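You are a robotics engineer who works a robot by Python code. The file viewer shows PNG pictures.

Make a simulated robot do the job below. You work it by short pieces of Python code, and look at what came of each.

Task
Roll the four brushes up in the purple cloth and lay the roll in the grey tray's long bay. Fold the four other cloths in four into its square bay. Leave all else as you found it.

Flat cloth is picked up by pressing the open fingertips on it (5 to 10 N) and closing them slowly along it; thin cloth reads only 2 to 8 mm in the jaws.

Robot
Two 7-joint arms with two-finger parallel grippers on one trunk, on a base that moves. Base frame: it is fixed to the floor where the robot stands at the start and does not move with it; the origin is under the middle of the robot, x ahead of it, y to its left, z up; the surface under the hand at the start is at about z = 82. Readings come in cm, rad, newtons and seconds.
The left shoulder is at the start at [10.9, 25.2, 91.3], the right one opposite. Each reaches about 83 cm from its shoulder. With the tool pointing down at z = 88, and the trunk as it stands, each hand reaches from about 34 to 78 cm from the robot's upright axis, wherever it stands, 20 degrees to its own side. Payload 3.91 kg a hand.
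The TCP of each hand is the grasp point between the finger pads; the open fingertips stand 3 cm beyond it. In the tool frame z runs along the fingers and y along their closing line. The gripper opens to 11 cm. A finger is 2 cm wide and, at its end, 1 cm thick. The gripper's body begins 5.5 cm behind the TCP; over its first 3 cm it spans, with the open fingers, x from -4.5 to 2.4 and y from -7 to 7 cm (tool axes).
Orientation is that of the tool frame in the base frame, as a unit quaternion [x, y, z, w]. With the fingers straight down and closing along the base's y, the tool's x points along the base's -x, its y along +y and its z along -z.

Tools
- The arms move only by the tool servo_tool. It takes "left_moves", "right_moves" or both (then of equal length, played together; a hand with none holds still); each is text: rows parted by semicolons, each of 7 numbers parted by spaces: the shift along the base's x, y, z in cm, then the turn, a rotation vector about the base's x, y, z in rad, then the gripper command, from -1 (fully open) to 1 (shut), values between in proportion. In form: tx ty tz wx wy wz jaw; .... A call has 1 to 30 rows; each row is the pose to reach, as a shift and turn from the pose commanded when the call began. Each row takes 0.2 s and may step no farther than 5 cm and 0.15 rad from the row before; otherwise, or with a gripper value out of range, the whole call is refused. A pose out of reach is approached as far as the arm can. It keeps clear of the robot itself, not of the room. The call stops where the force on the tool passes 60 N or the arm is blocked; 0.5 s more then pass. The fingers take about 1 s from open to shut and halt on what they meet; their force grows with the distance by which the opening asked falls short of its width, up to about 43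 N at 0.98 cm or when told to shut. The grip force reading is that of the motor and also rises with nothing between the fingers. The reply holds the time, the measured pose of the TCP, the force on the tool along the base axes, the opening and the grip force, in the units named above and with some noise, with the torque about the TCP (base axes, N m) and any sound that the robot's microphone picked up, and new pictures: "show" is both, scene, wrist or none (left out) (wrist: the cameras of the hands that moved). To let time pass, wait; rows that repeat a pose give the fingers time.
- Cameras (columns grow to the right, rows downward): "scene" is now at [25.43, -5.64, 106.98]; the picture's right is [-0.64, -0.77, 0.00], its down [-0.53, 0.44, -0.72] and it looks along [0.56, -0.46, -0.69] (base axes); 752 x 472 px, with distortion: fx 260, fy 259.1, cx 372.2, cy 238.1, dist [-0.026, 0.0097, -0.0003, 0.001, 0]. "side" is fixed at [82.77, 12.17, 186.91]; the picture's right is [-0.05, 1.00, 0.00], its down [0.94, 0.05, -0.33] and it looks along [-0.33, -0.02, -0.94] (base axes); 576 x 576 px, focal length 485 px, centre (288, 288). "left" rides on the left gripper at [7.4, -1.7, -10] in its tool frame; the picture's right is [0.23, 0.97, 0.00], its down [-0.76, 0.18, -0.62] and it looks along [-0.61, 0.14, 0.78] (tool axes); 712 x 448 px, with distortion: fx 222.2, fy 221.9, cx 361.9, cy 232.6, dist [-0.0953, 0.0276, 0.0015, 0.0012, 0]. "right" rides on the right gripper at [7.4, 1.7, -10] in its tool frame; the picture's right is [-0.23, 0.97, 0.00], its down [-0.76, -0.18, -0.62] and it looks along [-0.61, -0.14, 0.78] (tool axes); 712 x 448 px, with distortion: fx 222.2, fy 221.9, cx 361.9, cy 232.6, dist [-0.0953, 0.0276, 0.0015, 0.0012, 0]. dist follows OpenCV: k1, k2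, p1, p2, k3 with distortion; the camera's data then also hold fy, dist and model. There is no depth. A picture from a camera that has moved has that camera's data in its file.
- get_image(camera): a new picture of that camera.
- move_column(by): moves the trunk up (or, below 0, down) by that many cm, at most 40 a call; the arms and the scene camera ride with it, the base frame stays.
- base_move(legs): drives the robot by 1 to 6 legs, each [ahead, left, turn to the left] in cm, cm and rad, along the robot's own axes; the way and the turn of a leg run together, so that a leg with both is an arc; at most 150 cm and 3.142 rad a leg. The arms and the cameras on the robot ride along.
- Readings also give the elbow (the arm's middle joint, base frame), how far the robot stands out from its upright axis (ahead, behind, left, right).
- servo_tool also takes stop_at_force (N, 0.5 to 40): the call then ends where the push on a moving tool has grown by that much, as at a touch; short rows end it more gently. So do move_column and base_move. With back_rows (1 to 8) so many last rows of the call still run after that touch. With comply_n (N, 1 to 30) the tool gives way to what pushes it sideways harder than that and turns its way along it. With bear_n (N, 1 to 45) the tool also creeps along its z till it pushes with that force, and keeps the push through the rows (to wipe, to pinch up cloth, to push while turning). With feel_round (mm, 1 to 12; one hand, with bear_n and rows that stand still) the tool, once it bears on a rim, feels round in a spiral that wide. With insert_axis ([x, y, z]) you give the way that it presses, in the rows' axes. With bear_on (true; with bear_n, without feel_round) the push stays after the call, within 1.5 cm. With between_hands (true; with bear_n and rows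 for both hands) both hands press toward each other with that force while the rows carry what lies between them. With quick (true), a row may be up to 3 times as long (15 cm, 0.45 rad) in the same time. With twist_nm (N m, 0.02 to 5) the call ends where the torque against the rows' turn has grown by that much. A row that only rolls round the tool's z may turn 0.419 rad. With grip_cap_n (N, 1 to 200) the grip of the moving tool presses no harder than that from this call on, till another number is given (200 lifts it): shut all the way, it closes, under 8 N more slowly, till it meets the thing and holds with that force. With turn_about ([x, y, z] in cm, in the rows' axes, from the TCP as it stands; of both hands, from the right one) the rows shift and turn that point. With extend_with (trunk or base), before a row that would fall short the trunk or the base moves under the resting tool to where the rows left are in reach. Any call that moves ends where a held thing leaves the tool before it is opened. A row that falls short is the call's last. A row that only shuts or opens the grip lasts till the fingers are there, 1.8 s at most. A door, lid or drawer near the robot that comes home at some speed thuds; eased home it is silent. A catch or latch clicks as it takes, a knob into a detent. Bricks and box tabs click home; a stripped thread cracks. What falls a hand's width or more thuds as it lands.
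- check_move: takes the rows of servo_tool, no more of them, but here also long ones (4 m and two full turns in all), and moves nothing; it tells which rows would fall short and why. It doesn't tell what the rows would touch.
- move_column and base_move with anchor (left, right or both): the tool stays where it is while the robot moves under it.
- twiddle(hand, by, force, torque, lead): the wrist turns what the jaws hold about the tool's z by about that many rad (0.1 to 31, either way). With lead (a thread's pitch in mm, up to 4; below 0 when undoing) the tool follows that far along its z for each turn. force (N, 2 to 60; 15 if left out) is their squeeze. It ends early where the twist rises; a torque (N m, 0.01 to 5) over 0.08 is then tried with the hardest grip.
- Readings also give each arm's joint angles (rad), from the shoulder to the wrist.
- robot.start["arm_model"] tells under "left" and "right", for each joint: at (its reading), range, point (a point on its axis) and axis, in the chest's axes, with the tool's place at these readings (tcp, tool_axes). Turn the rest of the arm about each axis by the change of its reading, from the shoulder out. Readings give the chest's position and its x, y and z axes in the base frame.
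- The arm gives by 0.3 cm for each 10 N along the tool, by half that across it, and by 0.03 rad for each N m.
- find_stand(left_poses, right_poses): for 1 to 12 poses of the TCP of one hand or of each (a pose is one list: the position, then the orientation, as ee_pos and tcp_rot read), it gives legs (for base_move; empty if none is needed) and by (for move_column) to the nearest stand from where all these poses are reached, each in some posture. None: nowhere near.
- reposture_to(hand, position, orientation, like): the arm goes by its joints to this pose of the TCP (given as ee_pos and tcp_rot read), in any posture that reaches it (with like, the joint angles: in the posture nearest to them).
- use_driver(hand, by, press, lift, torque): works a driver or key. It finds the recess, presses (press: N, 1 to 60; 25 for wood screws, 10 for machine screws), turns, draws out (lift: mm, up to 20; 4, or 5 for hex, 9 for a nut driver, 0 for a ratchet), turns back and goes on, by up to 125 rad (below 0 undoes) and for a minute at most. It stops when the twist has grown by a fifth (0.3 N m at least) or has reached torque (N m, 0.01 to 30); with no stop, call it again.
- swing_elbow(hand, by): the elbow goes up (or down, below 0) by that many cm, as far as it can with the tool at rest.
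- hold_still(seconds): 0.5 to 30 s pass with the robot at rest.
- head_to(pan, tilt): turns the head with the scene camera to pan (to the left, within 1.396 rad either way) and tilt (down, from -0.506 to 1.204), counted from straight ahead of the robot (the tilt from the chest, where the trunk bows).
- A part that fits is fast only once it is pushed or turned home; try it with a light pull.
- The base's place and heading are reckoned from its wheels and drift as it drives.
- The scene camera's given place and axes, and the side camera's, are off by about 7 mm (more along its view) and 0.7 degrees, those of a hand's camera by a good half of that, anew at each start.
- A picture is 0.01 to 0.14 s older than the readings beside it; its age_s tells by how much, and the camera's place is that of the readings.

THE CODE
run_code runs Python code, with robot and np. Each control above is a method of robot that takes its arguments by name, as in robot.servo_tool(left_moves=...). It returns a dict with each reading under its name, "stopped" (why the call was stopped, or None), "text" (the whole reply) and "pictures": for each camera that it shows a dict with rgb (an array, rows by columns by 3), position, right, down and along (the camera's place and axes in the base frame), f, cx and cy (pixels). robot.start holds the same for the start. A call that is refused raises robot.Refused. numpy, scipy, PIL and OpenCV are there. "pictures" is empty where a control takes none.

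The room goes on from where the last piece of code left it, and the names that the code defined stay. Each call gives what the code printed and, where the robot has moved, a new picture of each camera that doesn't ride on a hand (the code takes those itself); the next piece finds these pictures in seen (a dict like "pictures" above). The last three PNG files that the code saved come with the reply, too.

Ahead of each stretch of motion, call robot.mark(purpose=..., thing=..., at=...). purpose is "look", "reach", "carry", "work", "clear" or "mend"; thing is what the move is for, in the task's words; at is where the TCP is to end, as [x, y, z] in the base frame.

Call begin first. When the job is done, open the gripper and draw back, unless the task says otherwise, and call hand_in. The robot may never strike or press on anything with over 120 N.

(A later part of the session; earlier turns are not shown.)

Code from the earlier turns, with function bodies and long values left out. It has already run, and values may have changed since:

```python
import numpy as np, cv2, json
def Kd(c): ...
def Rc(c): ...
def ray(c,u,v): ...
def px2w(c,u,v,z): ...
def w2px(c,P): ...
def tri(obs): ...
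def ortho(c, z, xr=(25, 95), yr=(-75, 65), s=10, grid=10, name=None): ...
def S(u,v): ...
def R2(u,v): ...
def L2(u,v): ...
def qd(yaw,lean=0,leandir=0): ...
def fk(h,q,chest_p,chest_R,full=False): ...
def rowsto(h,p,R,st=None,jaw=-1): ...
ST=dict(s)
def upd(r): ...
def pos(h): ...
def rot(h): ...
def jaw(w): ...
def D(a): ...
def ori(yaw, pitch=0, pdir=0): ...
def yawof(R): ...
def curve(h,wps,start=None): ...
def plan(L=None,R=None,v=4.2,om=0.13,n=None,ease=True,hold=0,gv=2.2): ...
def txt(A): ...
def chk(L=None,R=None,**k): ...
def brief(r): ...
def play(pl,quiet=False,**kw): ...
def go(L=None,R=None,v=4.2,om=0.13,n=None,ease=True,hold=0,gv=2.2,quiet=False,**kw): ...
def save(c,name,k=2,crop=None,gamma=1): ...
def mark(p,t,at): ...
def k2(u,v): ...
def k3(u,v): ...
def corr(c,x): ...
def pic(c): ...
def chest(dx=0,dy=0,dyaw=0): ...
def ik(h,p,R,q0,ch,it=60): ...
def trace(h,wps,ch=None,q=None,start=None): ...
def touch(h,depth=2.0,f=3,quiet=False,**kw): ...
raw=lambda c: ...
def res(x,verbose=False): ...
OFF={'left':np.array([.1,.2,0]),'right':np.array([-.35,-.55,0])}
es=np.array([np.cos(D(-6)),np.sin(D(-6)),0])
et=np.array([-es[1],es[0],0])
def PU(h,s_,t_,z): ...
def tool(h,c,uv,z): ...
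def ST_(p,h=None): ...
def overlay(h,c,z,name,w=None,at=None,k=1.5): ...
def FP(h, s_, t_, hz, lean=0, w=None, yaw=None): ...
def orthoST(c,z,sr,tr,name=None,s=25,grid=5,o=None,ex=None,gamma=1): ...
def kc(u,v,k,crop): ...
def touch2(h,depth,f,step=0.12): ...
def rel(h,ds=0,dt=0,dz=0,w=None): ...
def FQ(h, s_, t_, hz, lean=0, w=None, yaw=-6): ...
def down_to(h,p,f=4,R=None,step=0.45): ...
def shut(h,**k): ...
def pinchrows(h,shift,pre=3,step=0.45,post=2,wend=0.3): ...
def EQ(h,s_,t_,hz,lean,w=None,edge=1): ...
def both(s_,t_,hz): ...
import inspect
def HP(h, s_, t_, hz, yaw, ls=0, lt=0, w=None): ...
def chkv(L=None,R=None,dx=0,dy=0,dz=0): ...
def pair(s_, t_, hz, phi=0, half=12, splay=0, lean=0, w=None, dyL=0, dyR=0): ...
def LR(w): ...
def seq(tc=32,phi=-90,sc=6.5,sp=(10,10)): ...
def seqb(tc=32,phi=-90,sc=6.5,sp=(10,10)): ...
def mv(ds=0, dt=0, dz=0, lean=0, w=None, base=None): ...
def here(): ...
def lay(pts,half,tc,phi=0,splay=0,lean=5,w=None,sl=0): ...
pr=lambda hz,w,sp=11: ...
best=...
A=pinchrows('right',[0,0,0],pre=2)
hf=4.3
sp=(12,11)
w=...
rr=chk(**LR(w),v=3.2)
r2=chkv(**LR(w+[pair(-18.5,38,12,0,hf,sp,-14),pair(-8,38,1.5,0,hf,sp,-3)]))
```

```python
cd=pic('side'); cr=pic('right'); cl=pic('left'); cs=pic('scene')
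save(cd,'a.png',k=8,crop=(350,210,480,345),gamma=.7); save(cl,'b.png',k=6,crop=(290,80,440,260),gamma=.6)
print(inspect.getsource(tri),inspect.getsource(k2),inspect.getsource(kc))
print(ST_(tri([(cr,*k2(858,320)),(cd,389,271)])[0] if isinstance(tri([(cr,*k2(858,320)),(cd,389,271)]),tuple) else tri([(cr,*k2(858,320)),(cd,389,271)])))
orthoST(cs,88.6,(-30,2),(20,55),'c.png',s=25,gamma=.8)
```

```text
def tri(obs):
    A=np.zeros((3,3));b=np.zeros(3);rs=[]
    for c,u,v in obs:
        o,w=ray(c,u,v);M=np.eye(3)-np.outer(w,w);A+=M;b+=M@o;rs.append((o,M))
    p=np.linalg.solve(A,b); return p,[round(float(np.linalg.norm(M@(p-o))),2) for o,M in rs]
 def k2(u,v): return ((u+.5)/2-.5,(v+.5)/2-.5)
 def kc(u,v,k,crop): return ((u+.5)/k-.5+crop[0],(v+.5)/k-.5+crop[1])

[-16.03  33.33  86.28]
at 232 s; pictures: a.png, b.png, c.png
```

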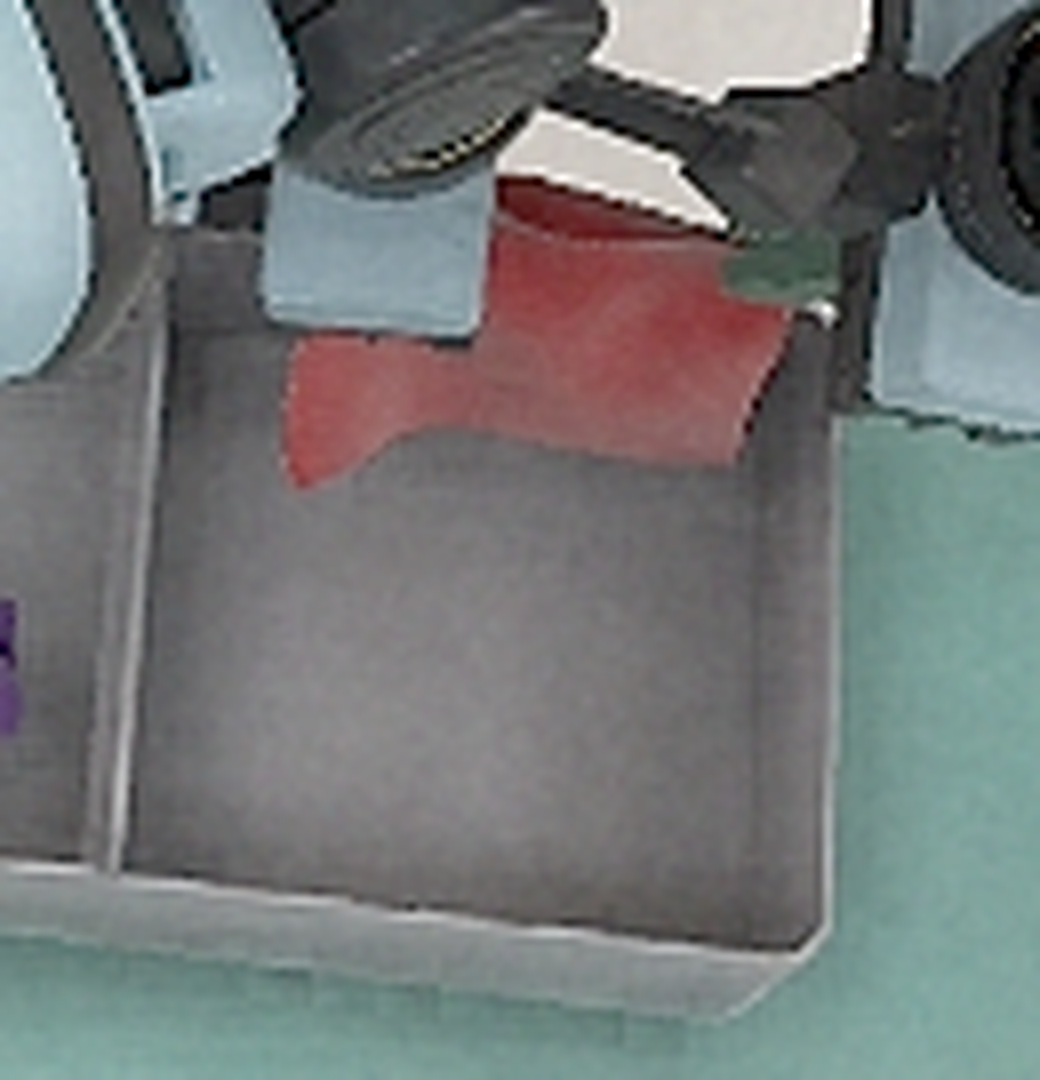

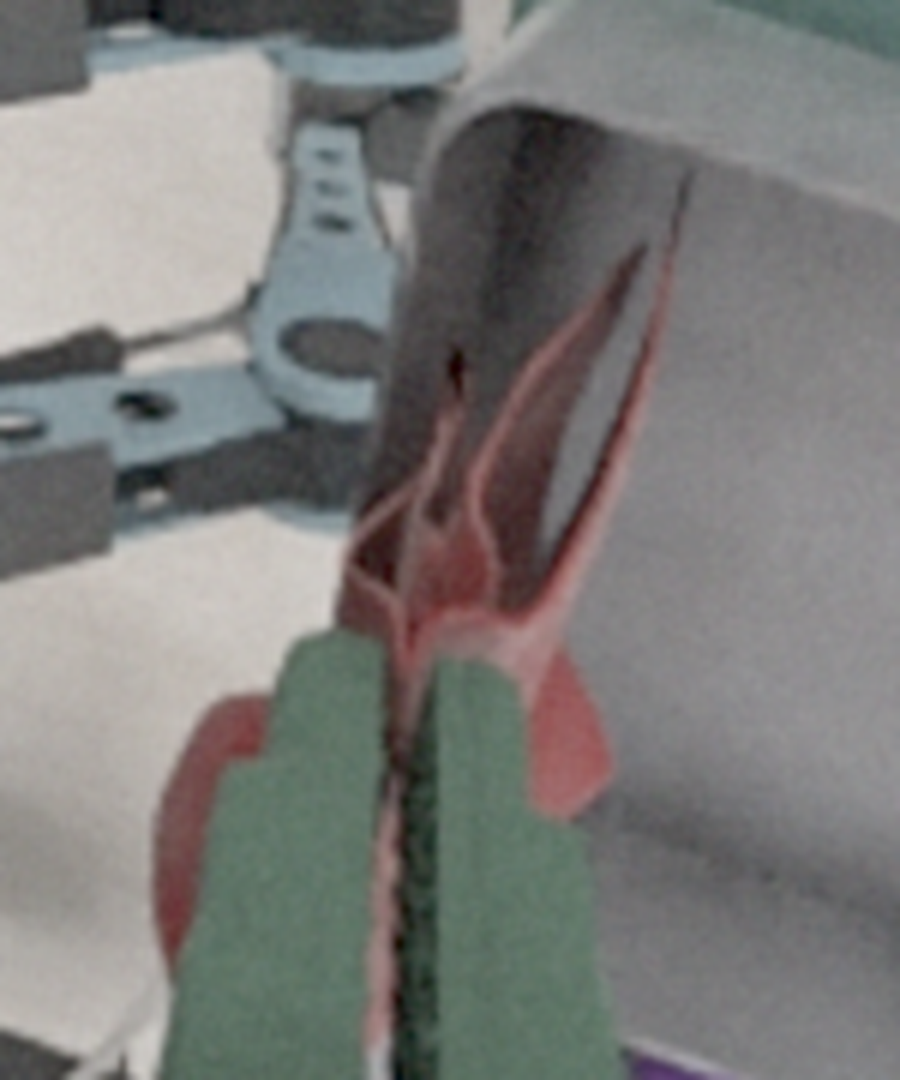

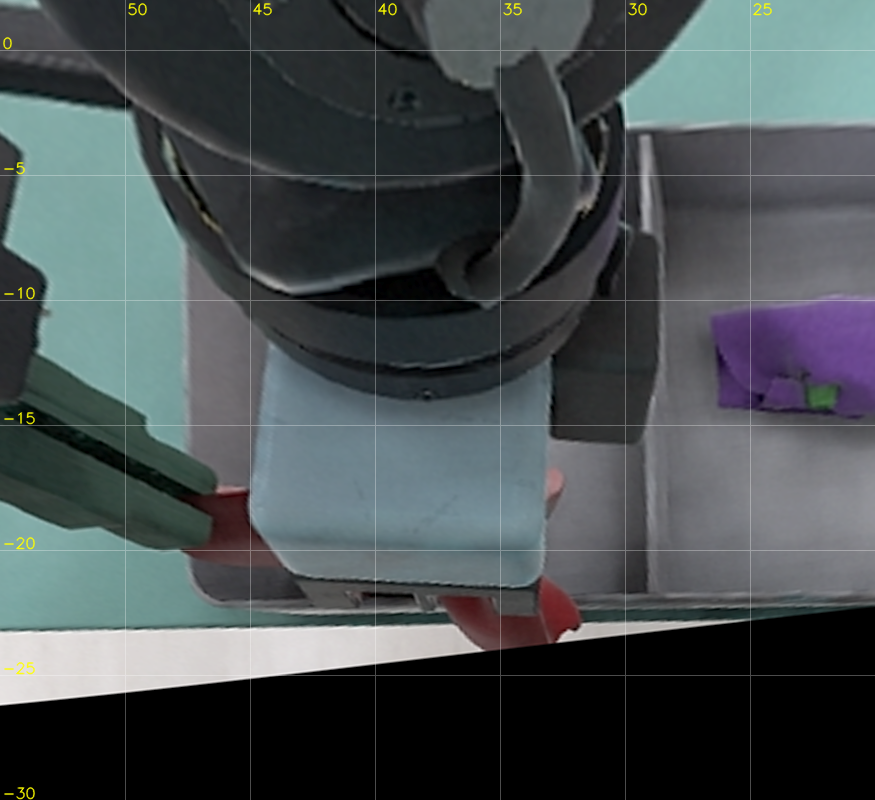

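```python
mark('mend','red cloth',pos('left')+[0,0,7])
r=upd(robot.move_column(by=7)); brief(r); print(ST['chest position'],ST['trunk travel left (down, up)'])
hf=4.0; sp=(13,12)
w=[pair(-8,38,21,0,hf,sp,-6),pair(0.5,38,20,0,hf,sp,0),pair(2.5,38,14.5,0,hf,sp,3)]
w2=[pair(-3,38,11.5,0,hf,sp,3),pair(-10,38,9,0,hf,sp,3),pair(-14,38,7,0,hf,sp,3),pair(-17.5,38,2,0,hf,sp,2)]
rr=chk(**LR(w),v=3.2); r2=chkv(**LR(w+w2))
if 'every row' in rr['text']:
    mark('mend','red cloth',w[-1][0][0])
    r=go(**LR(w),v=3.2)
    save(pic('left'),'a.png',k=4,crop=(250,60,480,280),gamma=.7); save(pic('right'),'b.png',k=3,crop=(200,0,520,280),gamma=.8); save(pic('scene'),'c.png',k=4,crop=(180,200,440,400),gamma=.8)
```

```text
t=233.5 stopped=None
  L p=[ 41.13  41.88 106.09] yaw=-92.9 F=[-0.4 -6.9  1. ] w=0.42 g=24.1 q=[ 1.71  0.86 -0.99  2.39  2.   -1.75 -0.07] el=[ 41.  74. 112.]
  R p=[ 39.63  31.35 106.18] yaw=-98.3 F=[ 0.6  6.8 -0.7] w=0.34 g=26.0 q=[ 2.01  0.15 -1.36  2.06 -1.32  1.46  0.48] el=[ 52.  -2. 118.]
[16.28, 25.0, 117.78] [-43.0, 8.4]
10 rows: every row is in reach
(0, 0, 0) every row is in reach
t=236.0 stopped=None
  L p=[62.08 39.63 99.09] yaw=-96.6 F=[ 0.2 -0.5  0.2] w=0.38 g=23.5 q=[ 1.7   0.67 -1.18  1.82  1.49 -1.62 -0.59] el=[ 45.  69. 110.]
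  R p=[60.78 29.09 99.24] yaw=-95.5 F=[-0.4  0.  -0.1] w=0.34 g=25.7 q=[ 1.94  0.21 -1.5   1.61 -1.64  1.43 -0.07] el=[ 51.  -4. 116.]
  left joints allow a turn about the tool's z of: [2.269, -3.491]
  right joints allow a turn about the tool's z of: [3.316, -2.793]
at 237 s; pictures: scene, side, a.png, b.png, c.png
```

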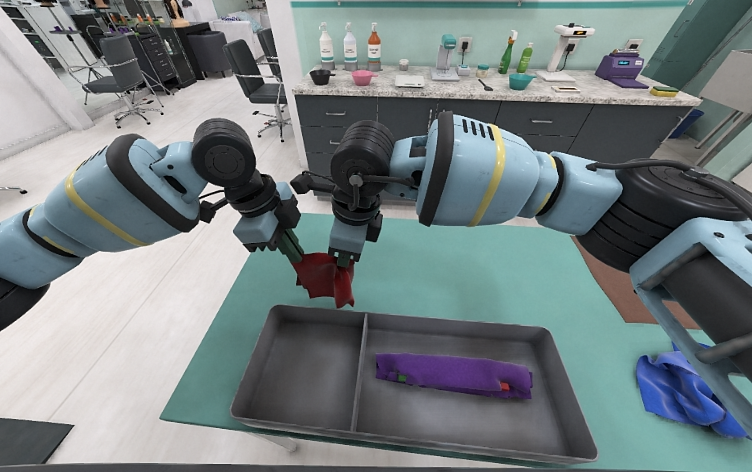

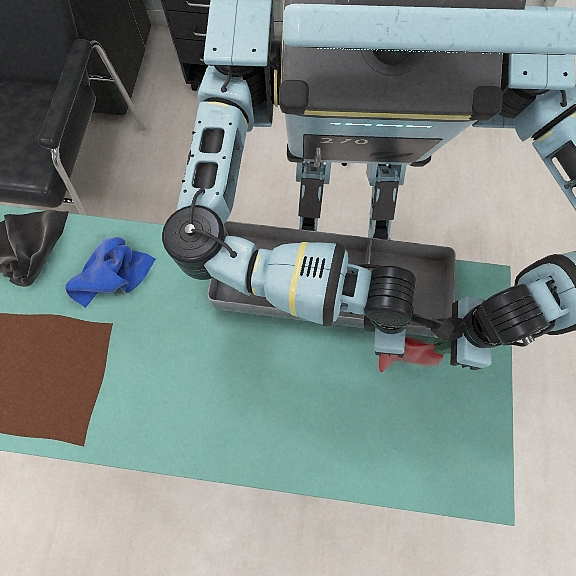

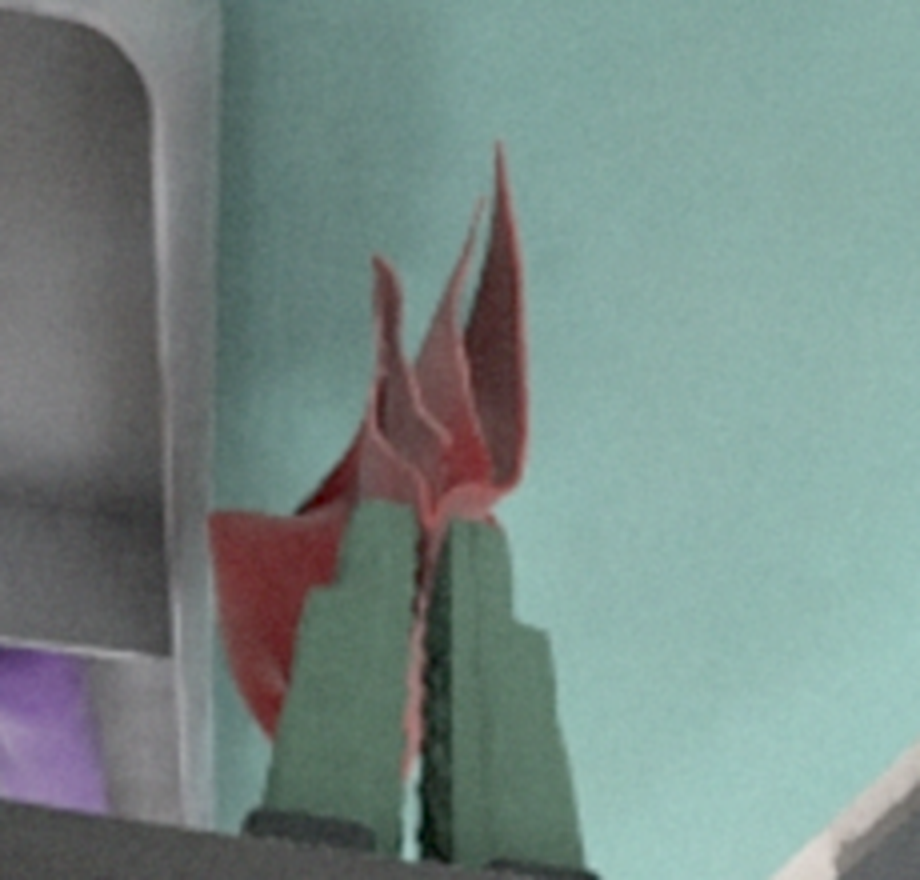

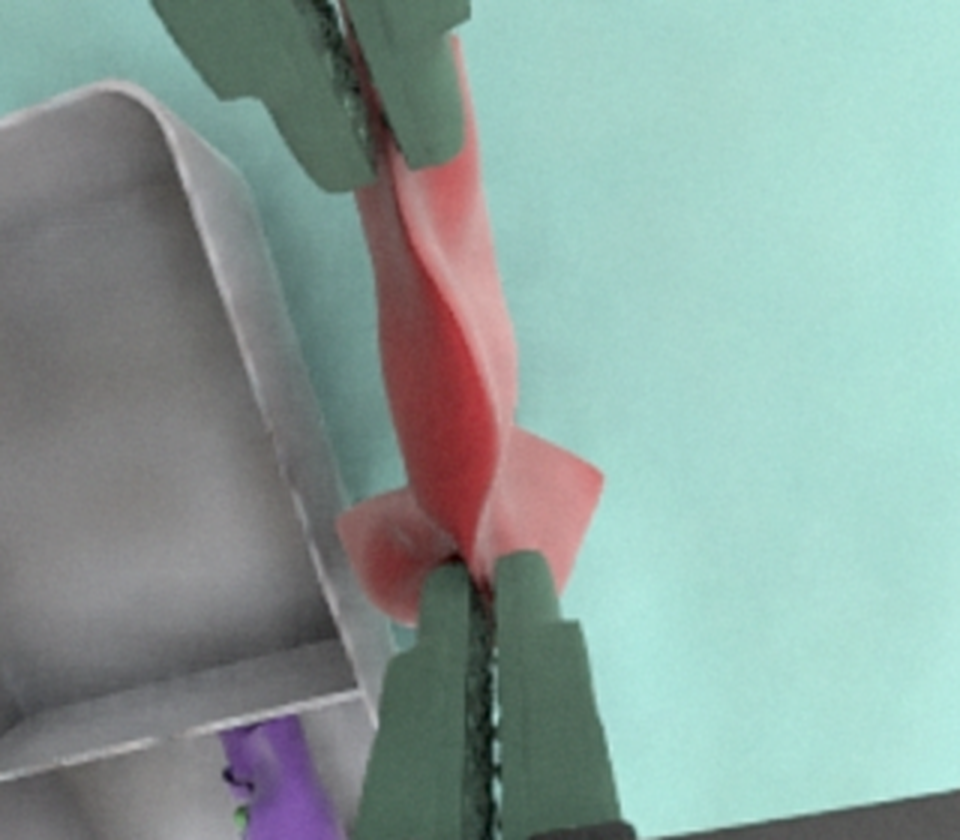

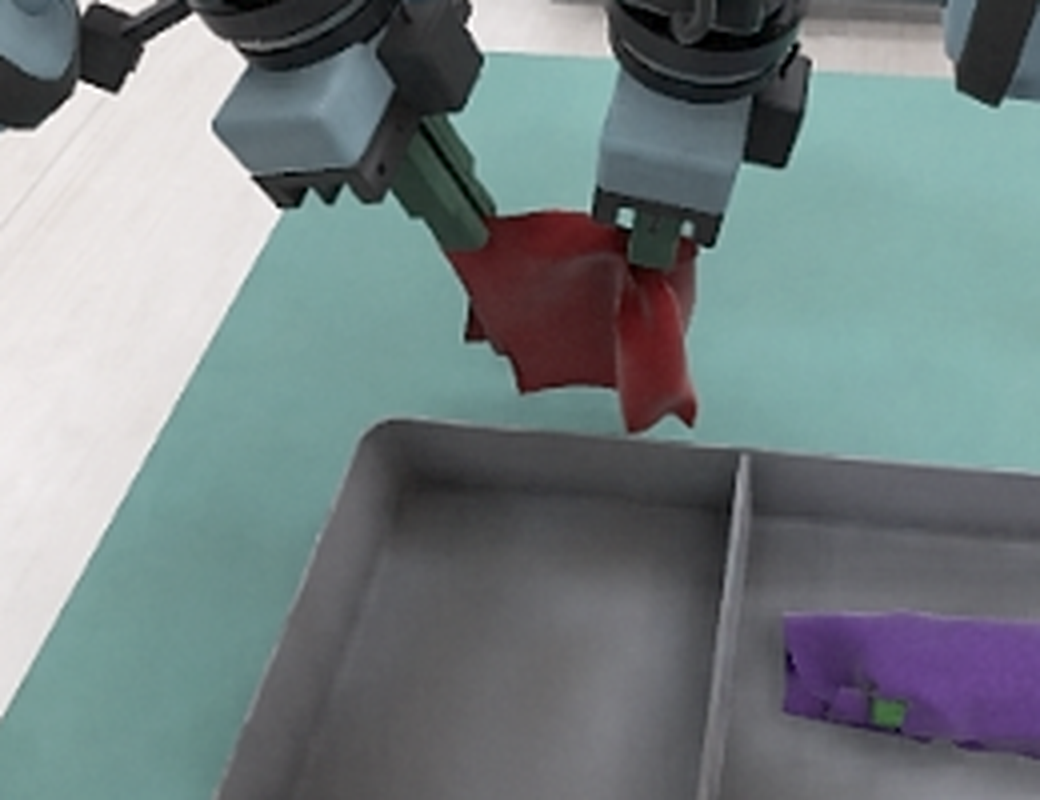

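```python
cd=pic('side'); cr=pic('right'); cl=pic('left'); cs=pic('scene')
KL=lambda u,v:(cl,*kc(u,v,4,(250,60))); KR=lambda u,v:(cr,*kc(u,v,3,(200,0))); KS=lambda u,v:(cs,*kc(u,v,4,(180,200)))
def T(*o): p,e=tri(o); return ST_(p).round(1),e
print('near fold corner a',T(KL(210,513),KS(630,432)),T(KR(338,515),KS(630,432)))
print('near fold corner b',T(KL(210,513),KS(695,425)),T(KR(338,515),KS(695,425)))
print('far fold corner',T(KR(603,480),(cd,382,372)))
print('near hem corner',T(KL(378,257),KS(520,392)))
print('far hem corner',T(KL(500,142),KS(467,340)),T(KL(500,142),(cd,437,366)))
save(cd,'a.png',k=9,crop=(360,300,470,390),gamma=.7); save(cs,'b.png',k=10,crop=(285,240,375,320),gamma=.55)
```

```text
near fold corner a (array([-2.4, 35.2, 87.3]), [0.25, 0.25]) (array([-2.6, 34.8, 88.3]), [0.15, 0.15])
near fold corner b (array([-1.8, 32.9, 85.7]), [1.37, 1.37]) (array([-2.2, 33.2, 87.8]), [1.41, 1.41])
far fold corner (array([ 6.4, 33.7, 86.4]), [0.4, 0.4])
near hem corner (array([ 1.1, 42.3, 84.2]), [0.11, 0.11])
far hem corner (array([ 3.5, 45.9, 85. ]), [0.2, 0.2]) (array([ 3.4, 45.7, 84.1]), [0.09, 0.09])
at 238 s; pictures: a.png, b.png
```

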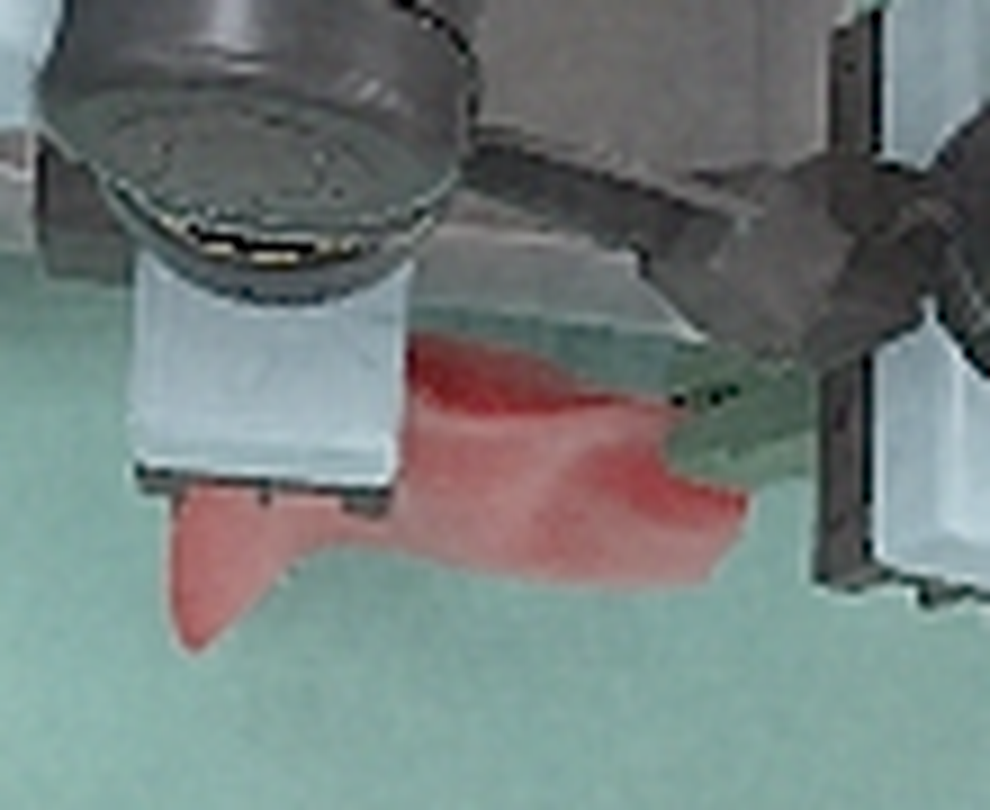

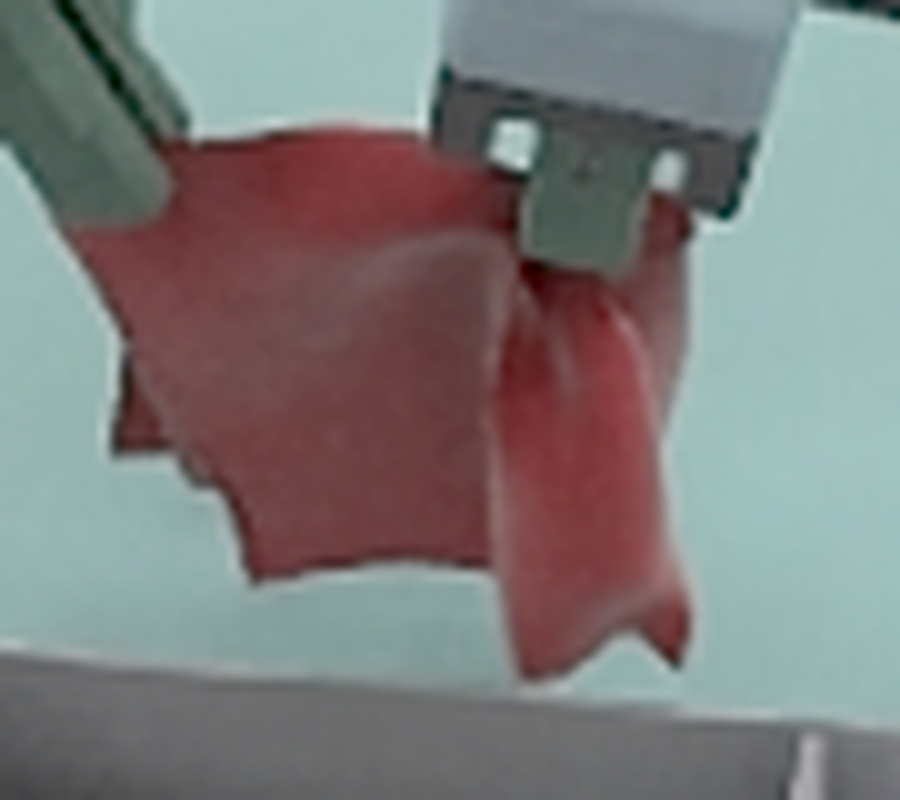

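```python
BAY=[(1.5,12.6),(-3,11),(-9,9),(-13.5,7),(-16.3,4.4),(-17.6,2.2)]
w=lay(BAY,4.0,37.6,0,(13,12),2)
rr=chk(**LR(w),v=1.8)
if 'every row' in rr['text']:
    mark('carry','red cloth',w[-1][0][0])
    r=go(**LR(w),v=1.8)
    save(pic('left'),'a.png',k=2,gamma=.7); save(pic('right'),'b.png',k=2,gamma=.8); save(pic('side'),'c.png',k=8,crop=(350,210,480,345),gamma=.7)
```

```text
16 rows: every row is in reach
t=241.4 stopped=None
  L p=[42.15 41.21 86.74] yaw=-96.5 F=[ 0.3 -0.1  0. ] w=0.38 g=24.0 q=[ 1.33  0.96 -1.36  2.46  1.1  -1.41 -0.24] el=[ 36.  76. 104.]
  R p=[40.73 30.89 86.97] yaw=-95.7 F=[-0.1  0.1  0.4] w=0.34 g=26.0 q=[ 1.72  0.14 -1.75  2.12 -2.05  1.38  0.57] el=[ 50.  -2. 108.]
  left joints allow a turn about the tool's z of: [2.967, -3.491]
  right joints allow a turn about the tool's z of: [2.967, -3.84]
at 241 s; pictures: scene, side, a.png, b.png, c.png
```

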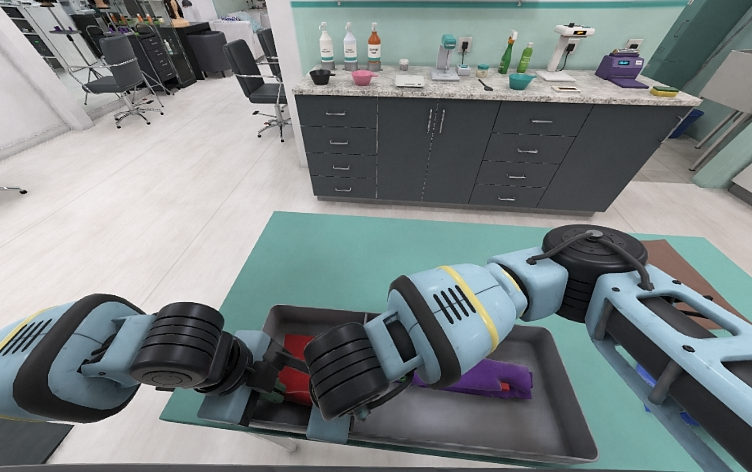

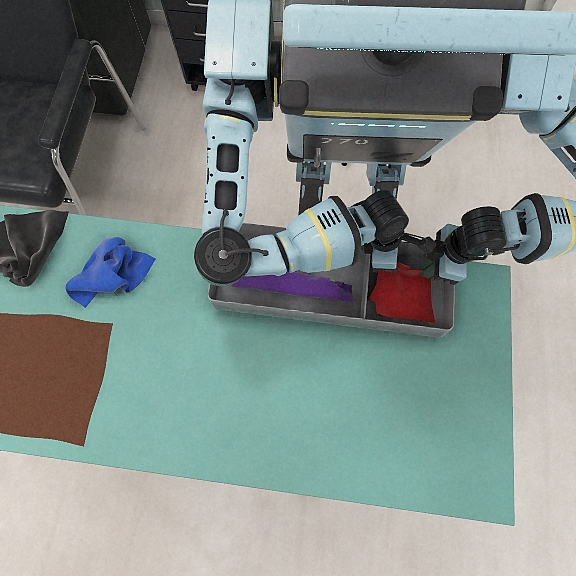

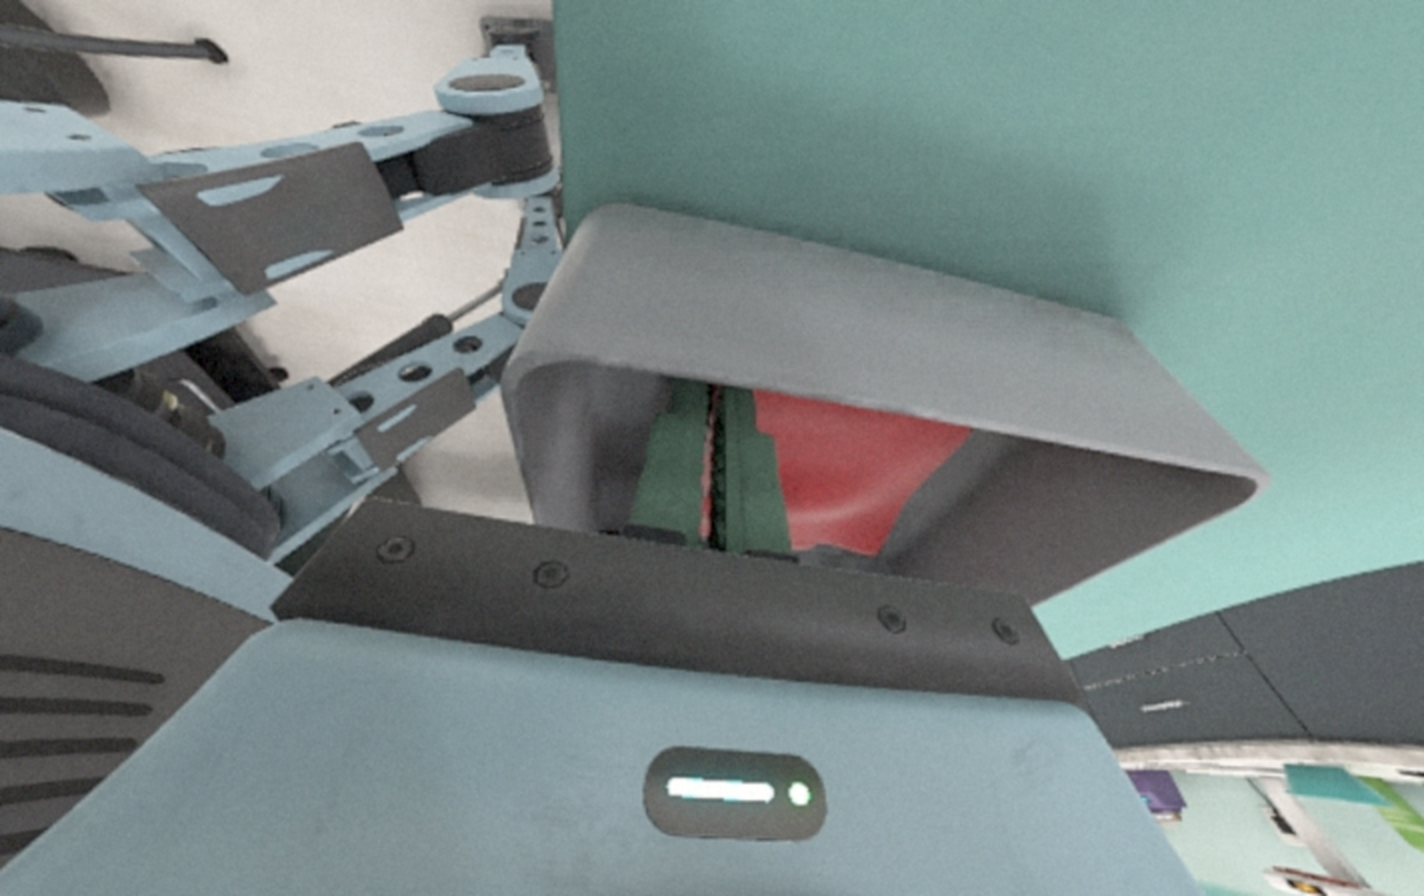

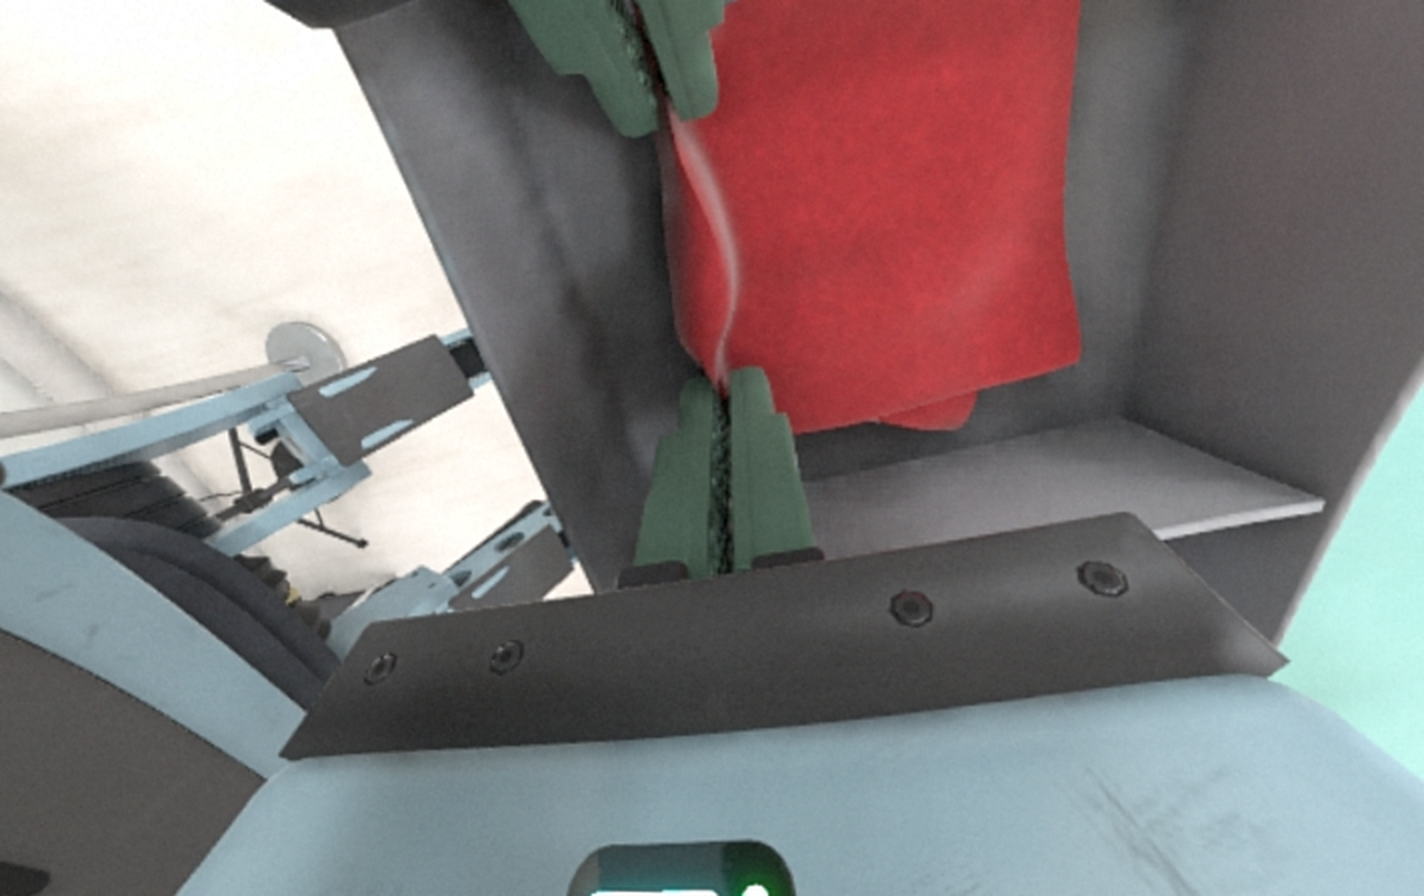

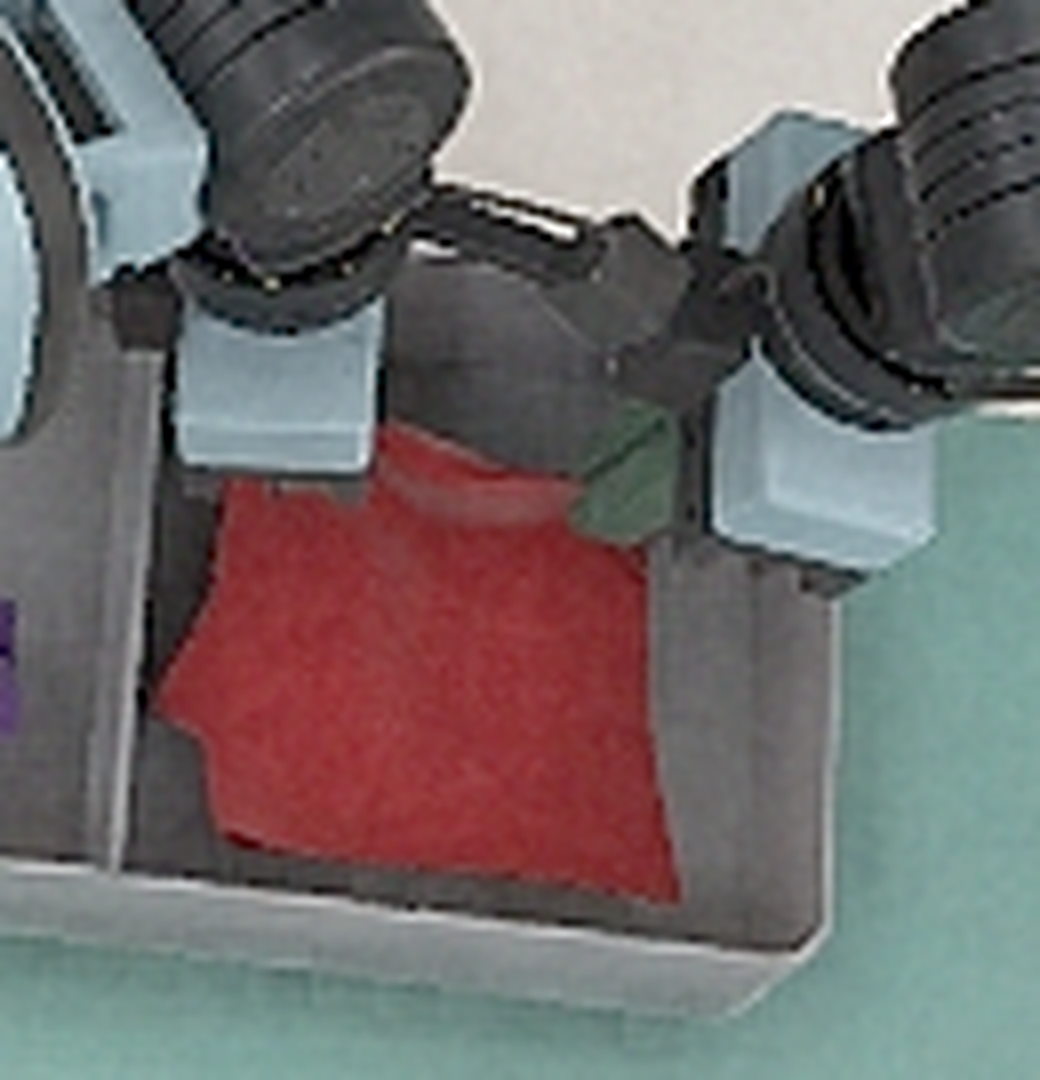

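```python
def release(wo=2.8,up=9.5,ds=0,hs=('left','right')):
    A={h:np.array([rel(h,0,0,0,1.5),rel(h,0,0,0.2,wo),rel(h,-0.1,0,1.0,wo),rel(h,-0.1,0,3,wo),rel(h,0.3*ds,0,(3+up)/2,wo),rel(h,0.8*ds,0,up-1,wo),rel(h,ds,0,up,wo)]) for h in hs}
    return play(A)
mark('clear','red cloth',pos('left')+[3,0,10])
r=release(ds=3,up=10)
save(pic('left'),'a.png',k=2,gamma=.7); save(pic('right'),'b.png',k=2,gamma=.8); save(pic('side'),'c.png',k=7,crop=(0,195,170,320),gamma=.6)
```

```text
t=248.0 stopped=None
  L p=[45.02 40.94 96.8 ] yaw=-96.3 F=[-0.2  0.3  0. ] w=2.77 g=0.1 q=[ 1.55  0.92 -1.17  2.45  1.46 -1.57 -0.2 ] el=[ 39.  75. 109.]
  R p=[43.71 30.57 96.97] yaw=-95.7 F=[-0.5 -0.1 -0.3] w=2.85 g=0.1 q=[ 1.88  0.17 -1.54  2.13 -1.78  1.47  0.49] el=[ 51.  -3. 114.]
  left joints allow a turn about the tool's z of: [2.793, -3.142]
  right joints allow a turn about the tool's z of: [2.618, -3.491]
at 248 s; pictures: scene, side, a.png, b.png, c.png
```

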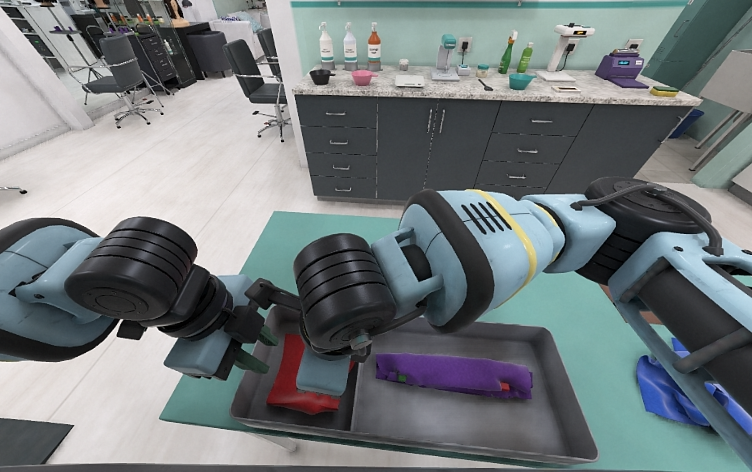

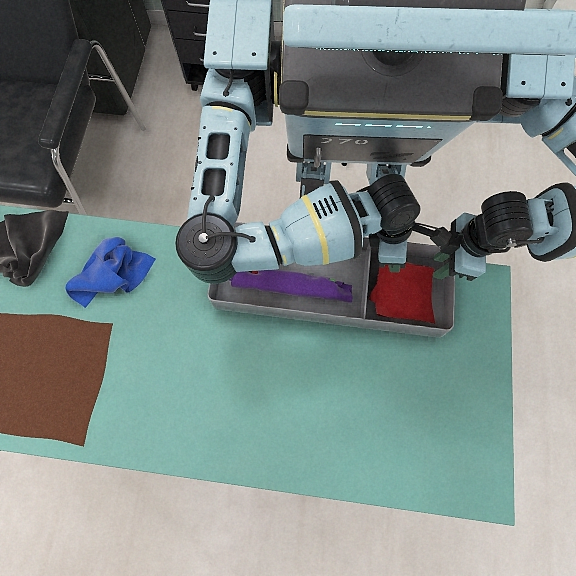

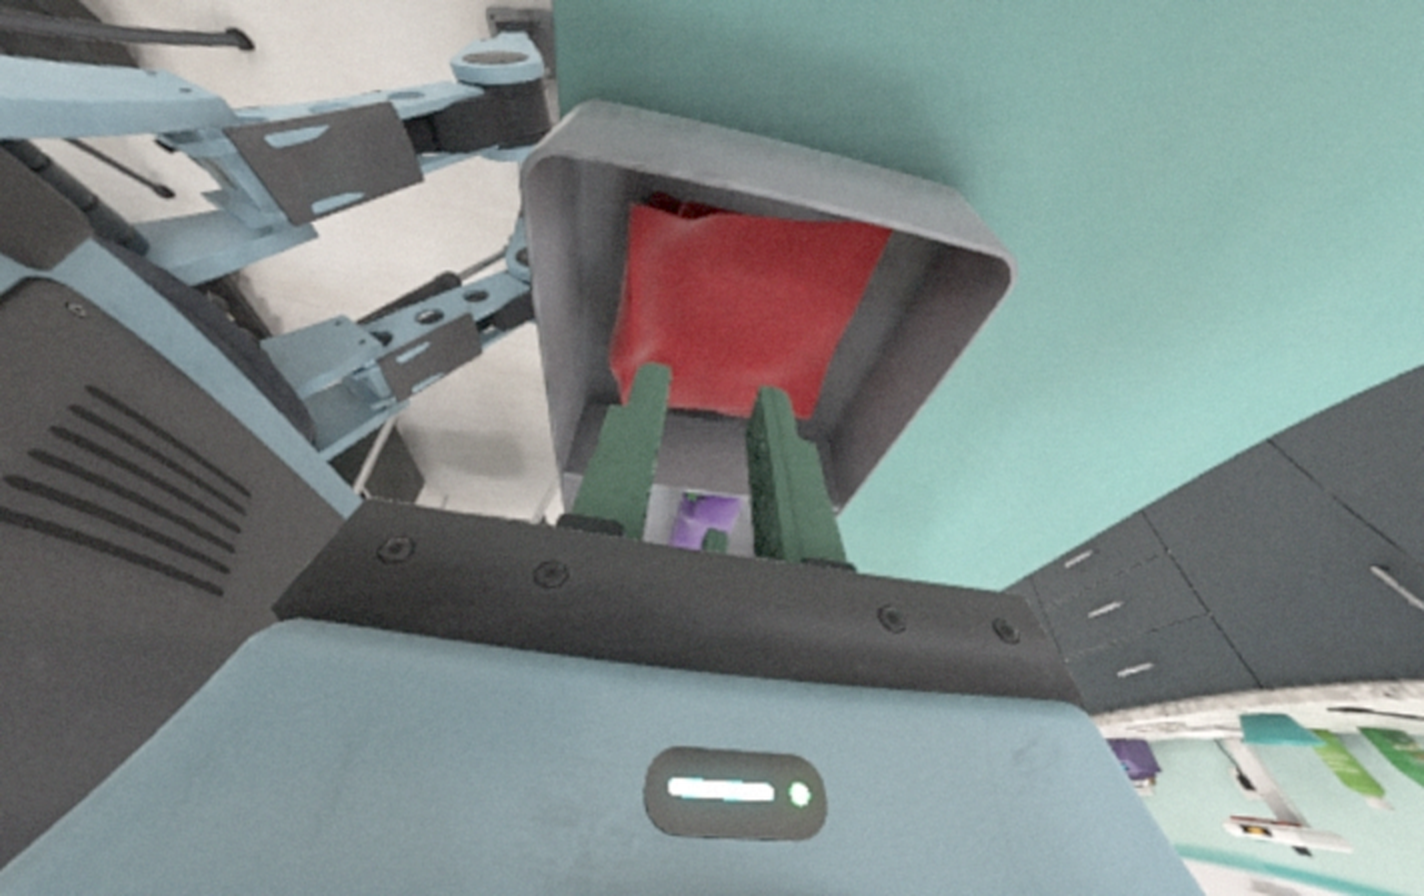

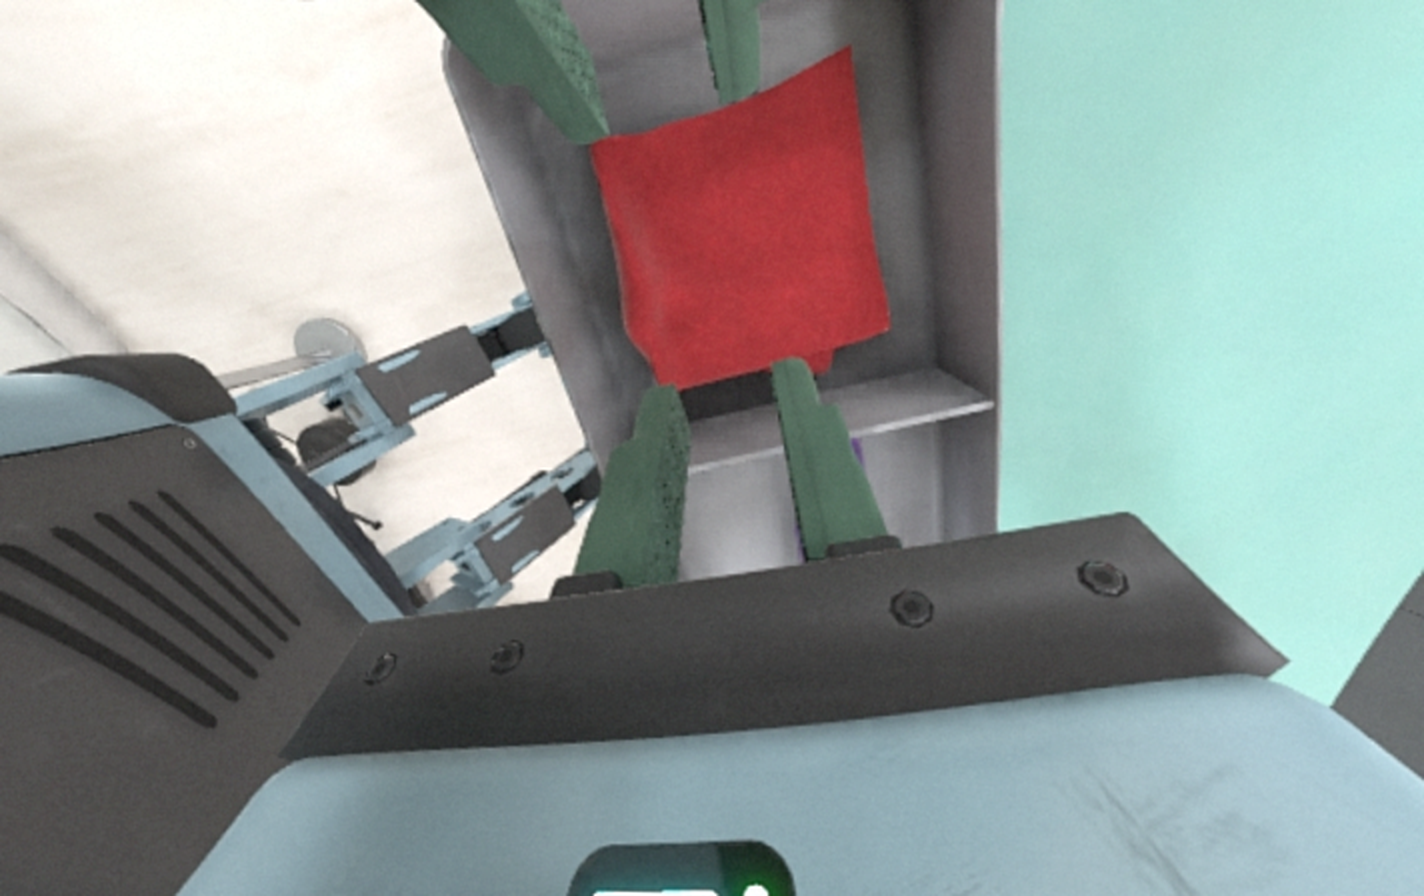

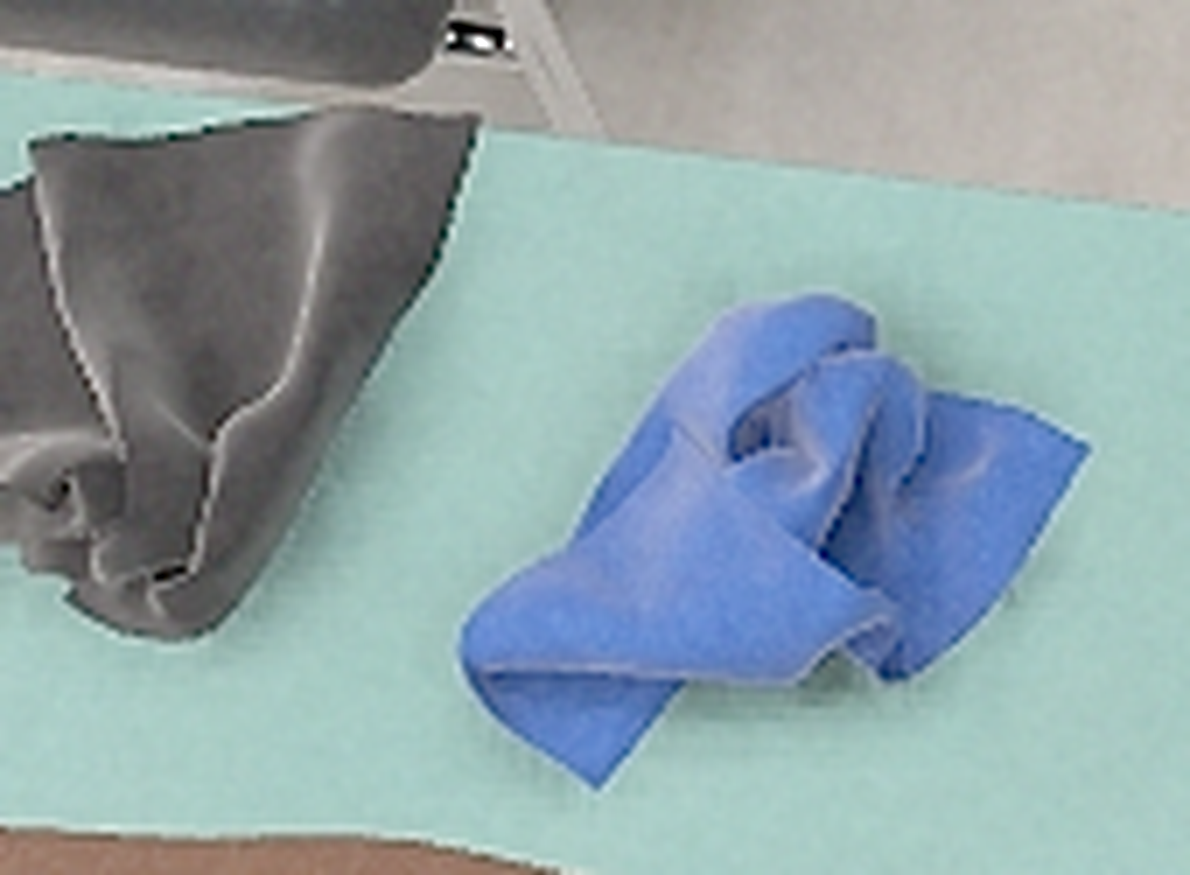

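```python
cd=pic('side')
KD=lambda u,v,z=82.0:px2w(cd,*kc(u,v,7,(0,195)),z)
A_=KD(1090,445); print(ST_(A_),ST_(KD(1010,405)),ST_(KD(1020,560)),'B',ST_(KD(597,790)),'C',ST_(KD(675,425,85)))
def CP(h,s_,t_,hd,hz,w=2.0,yaw=None,inset=1.5,raw=False,lean=(0,0)):
    # corner pinch: corner at (s,t); hd = heading (deg, in s/t frame) from the corner into the cloth
    u=np.array([np.cos(D(hd)),np.sin(D(hd))]); c=np.array([s_,t_])+u*(inset+w/2)
    if raw: c=c-np.array([OFF[h]@es,OFF[h]@et])
    y=hd-6-90
    y=y+180*np.round(((yaw if yaw is not None else -96)-y)/180)
    return HP(h,c[0],c[1],hz,y,lean[0],lean[1],w)
a=ST_(A_)
wr=CP('right',a[0],a[1],-68,3.5,yaw=-164)
R_=[HP('right',-13,20,14,-110,0,5,2.4),HP('right',-12.5,-10,13,-150,0,0,2.0),wr]
rr=chk(R=R_)
if 'every row' in rr['text']:
    mark('reach','blue cloth',wr[0])
    r=go(R=R_)
    c=pic('right'); save(c,'a.png',k=2); orthoST(c,82.0,(-24,4),(-42,-10),'b.png',s=30)
    print(ST_(pos('right')))
```

```text
[-12.74 -19.83  82.  ] [-13.76 -22.83  82.  ] [ -8.41 -21.14  82.  ] B [  1.31 -32.7   82.  ] C [-10.34 -32.26  85.  ]
16 rows: right hand would fall short: row 7, 8, 9, 10, 11, 12 (row 7: joint 4 at its end (1 is at the shoulder); short by 0.8 cm and 0.017 rad; another posture of the arm reaches the last pose; with extend_with the robot looks for a place from which the rows are in reach)
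at 248 s; pictures: scene, side
```

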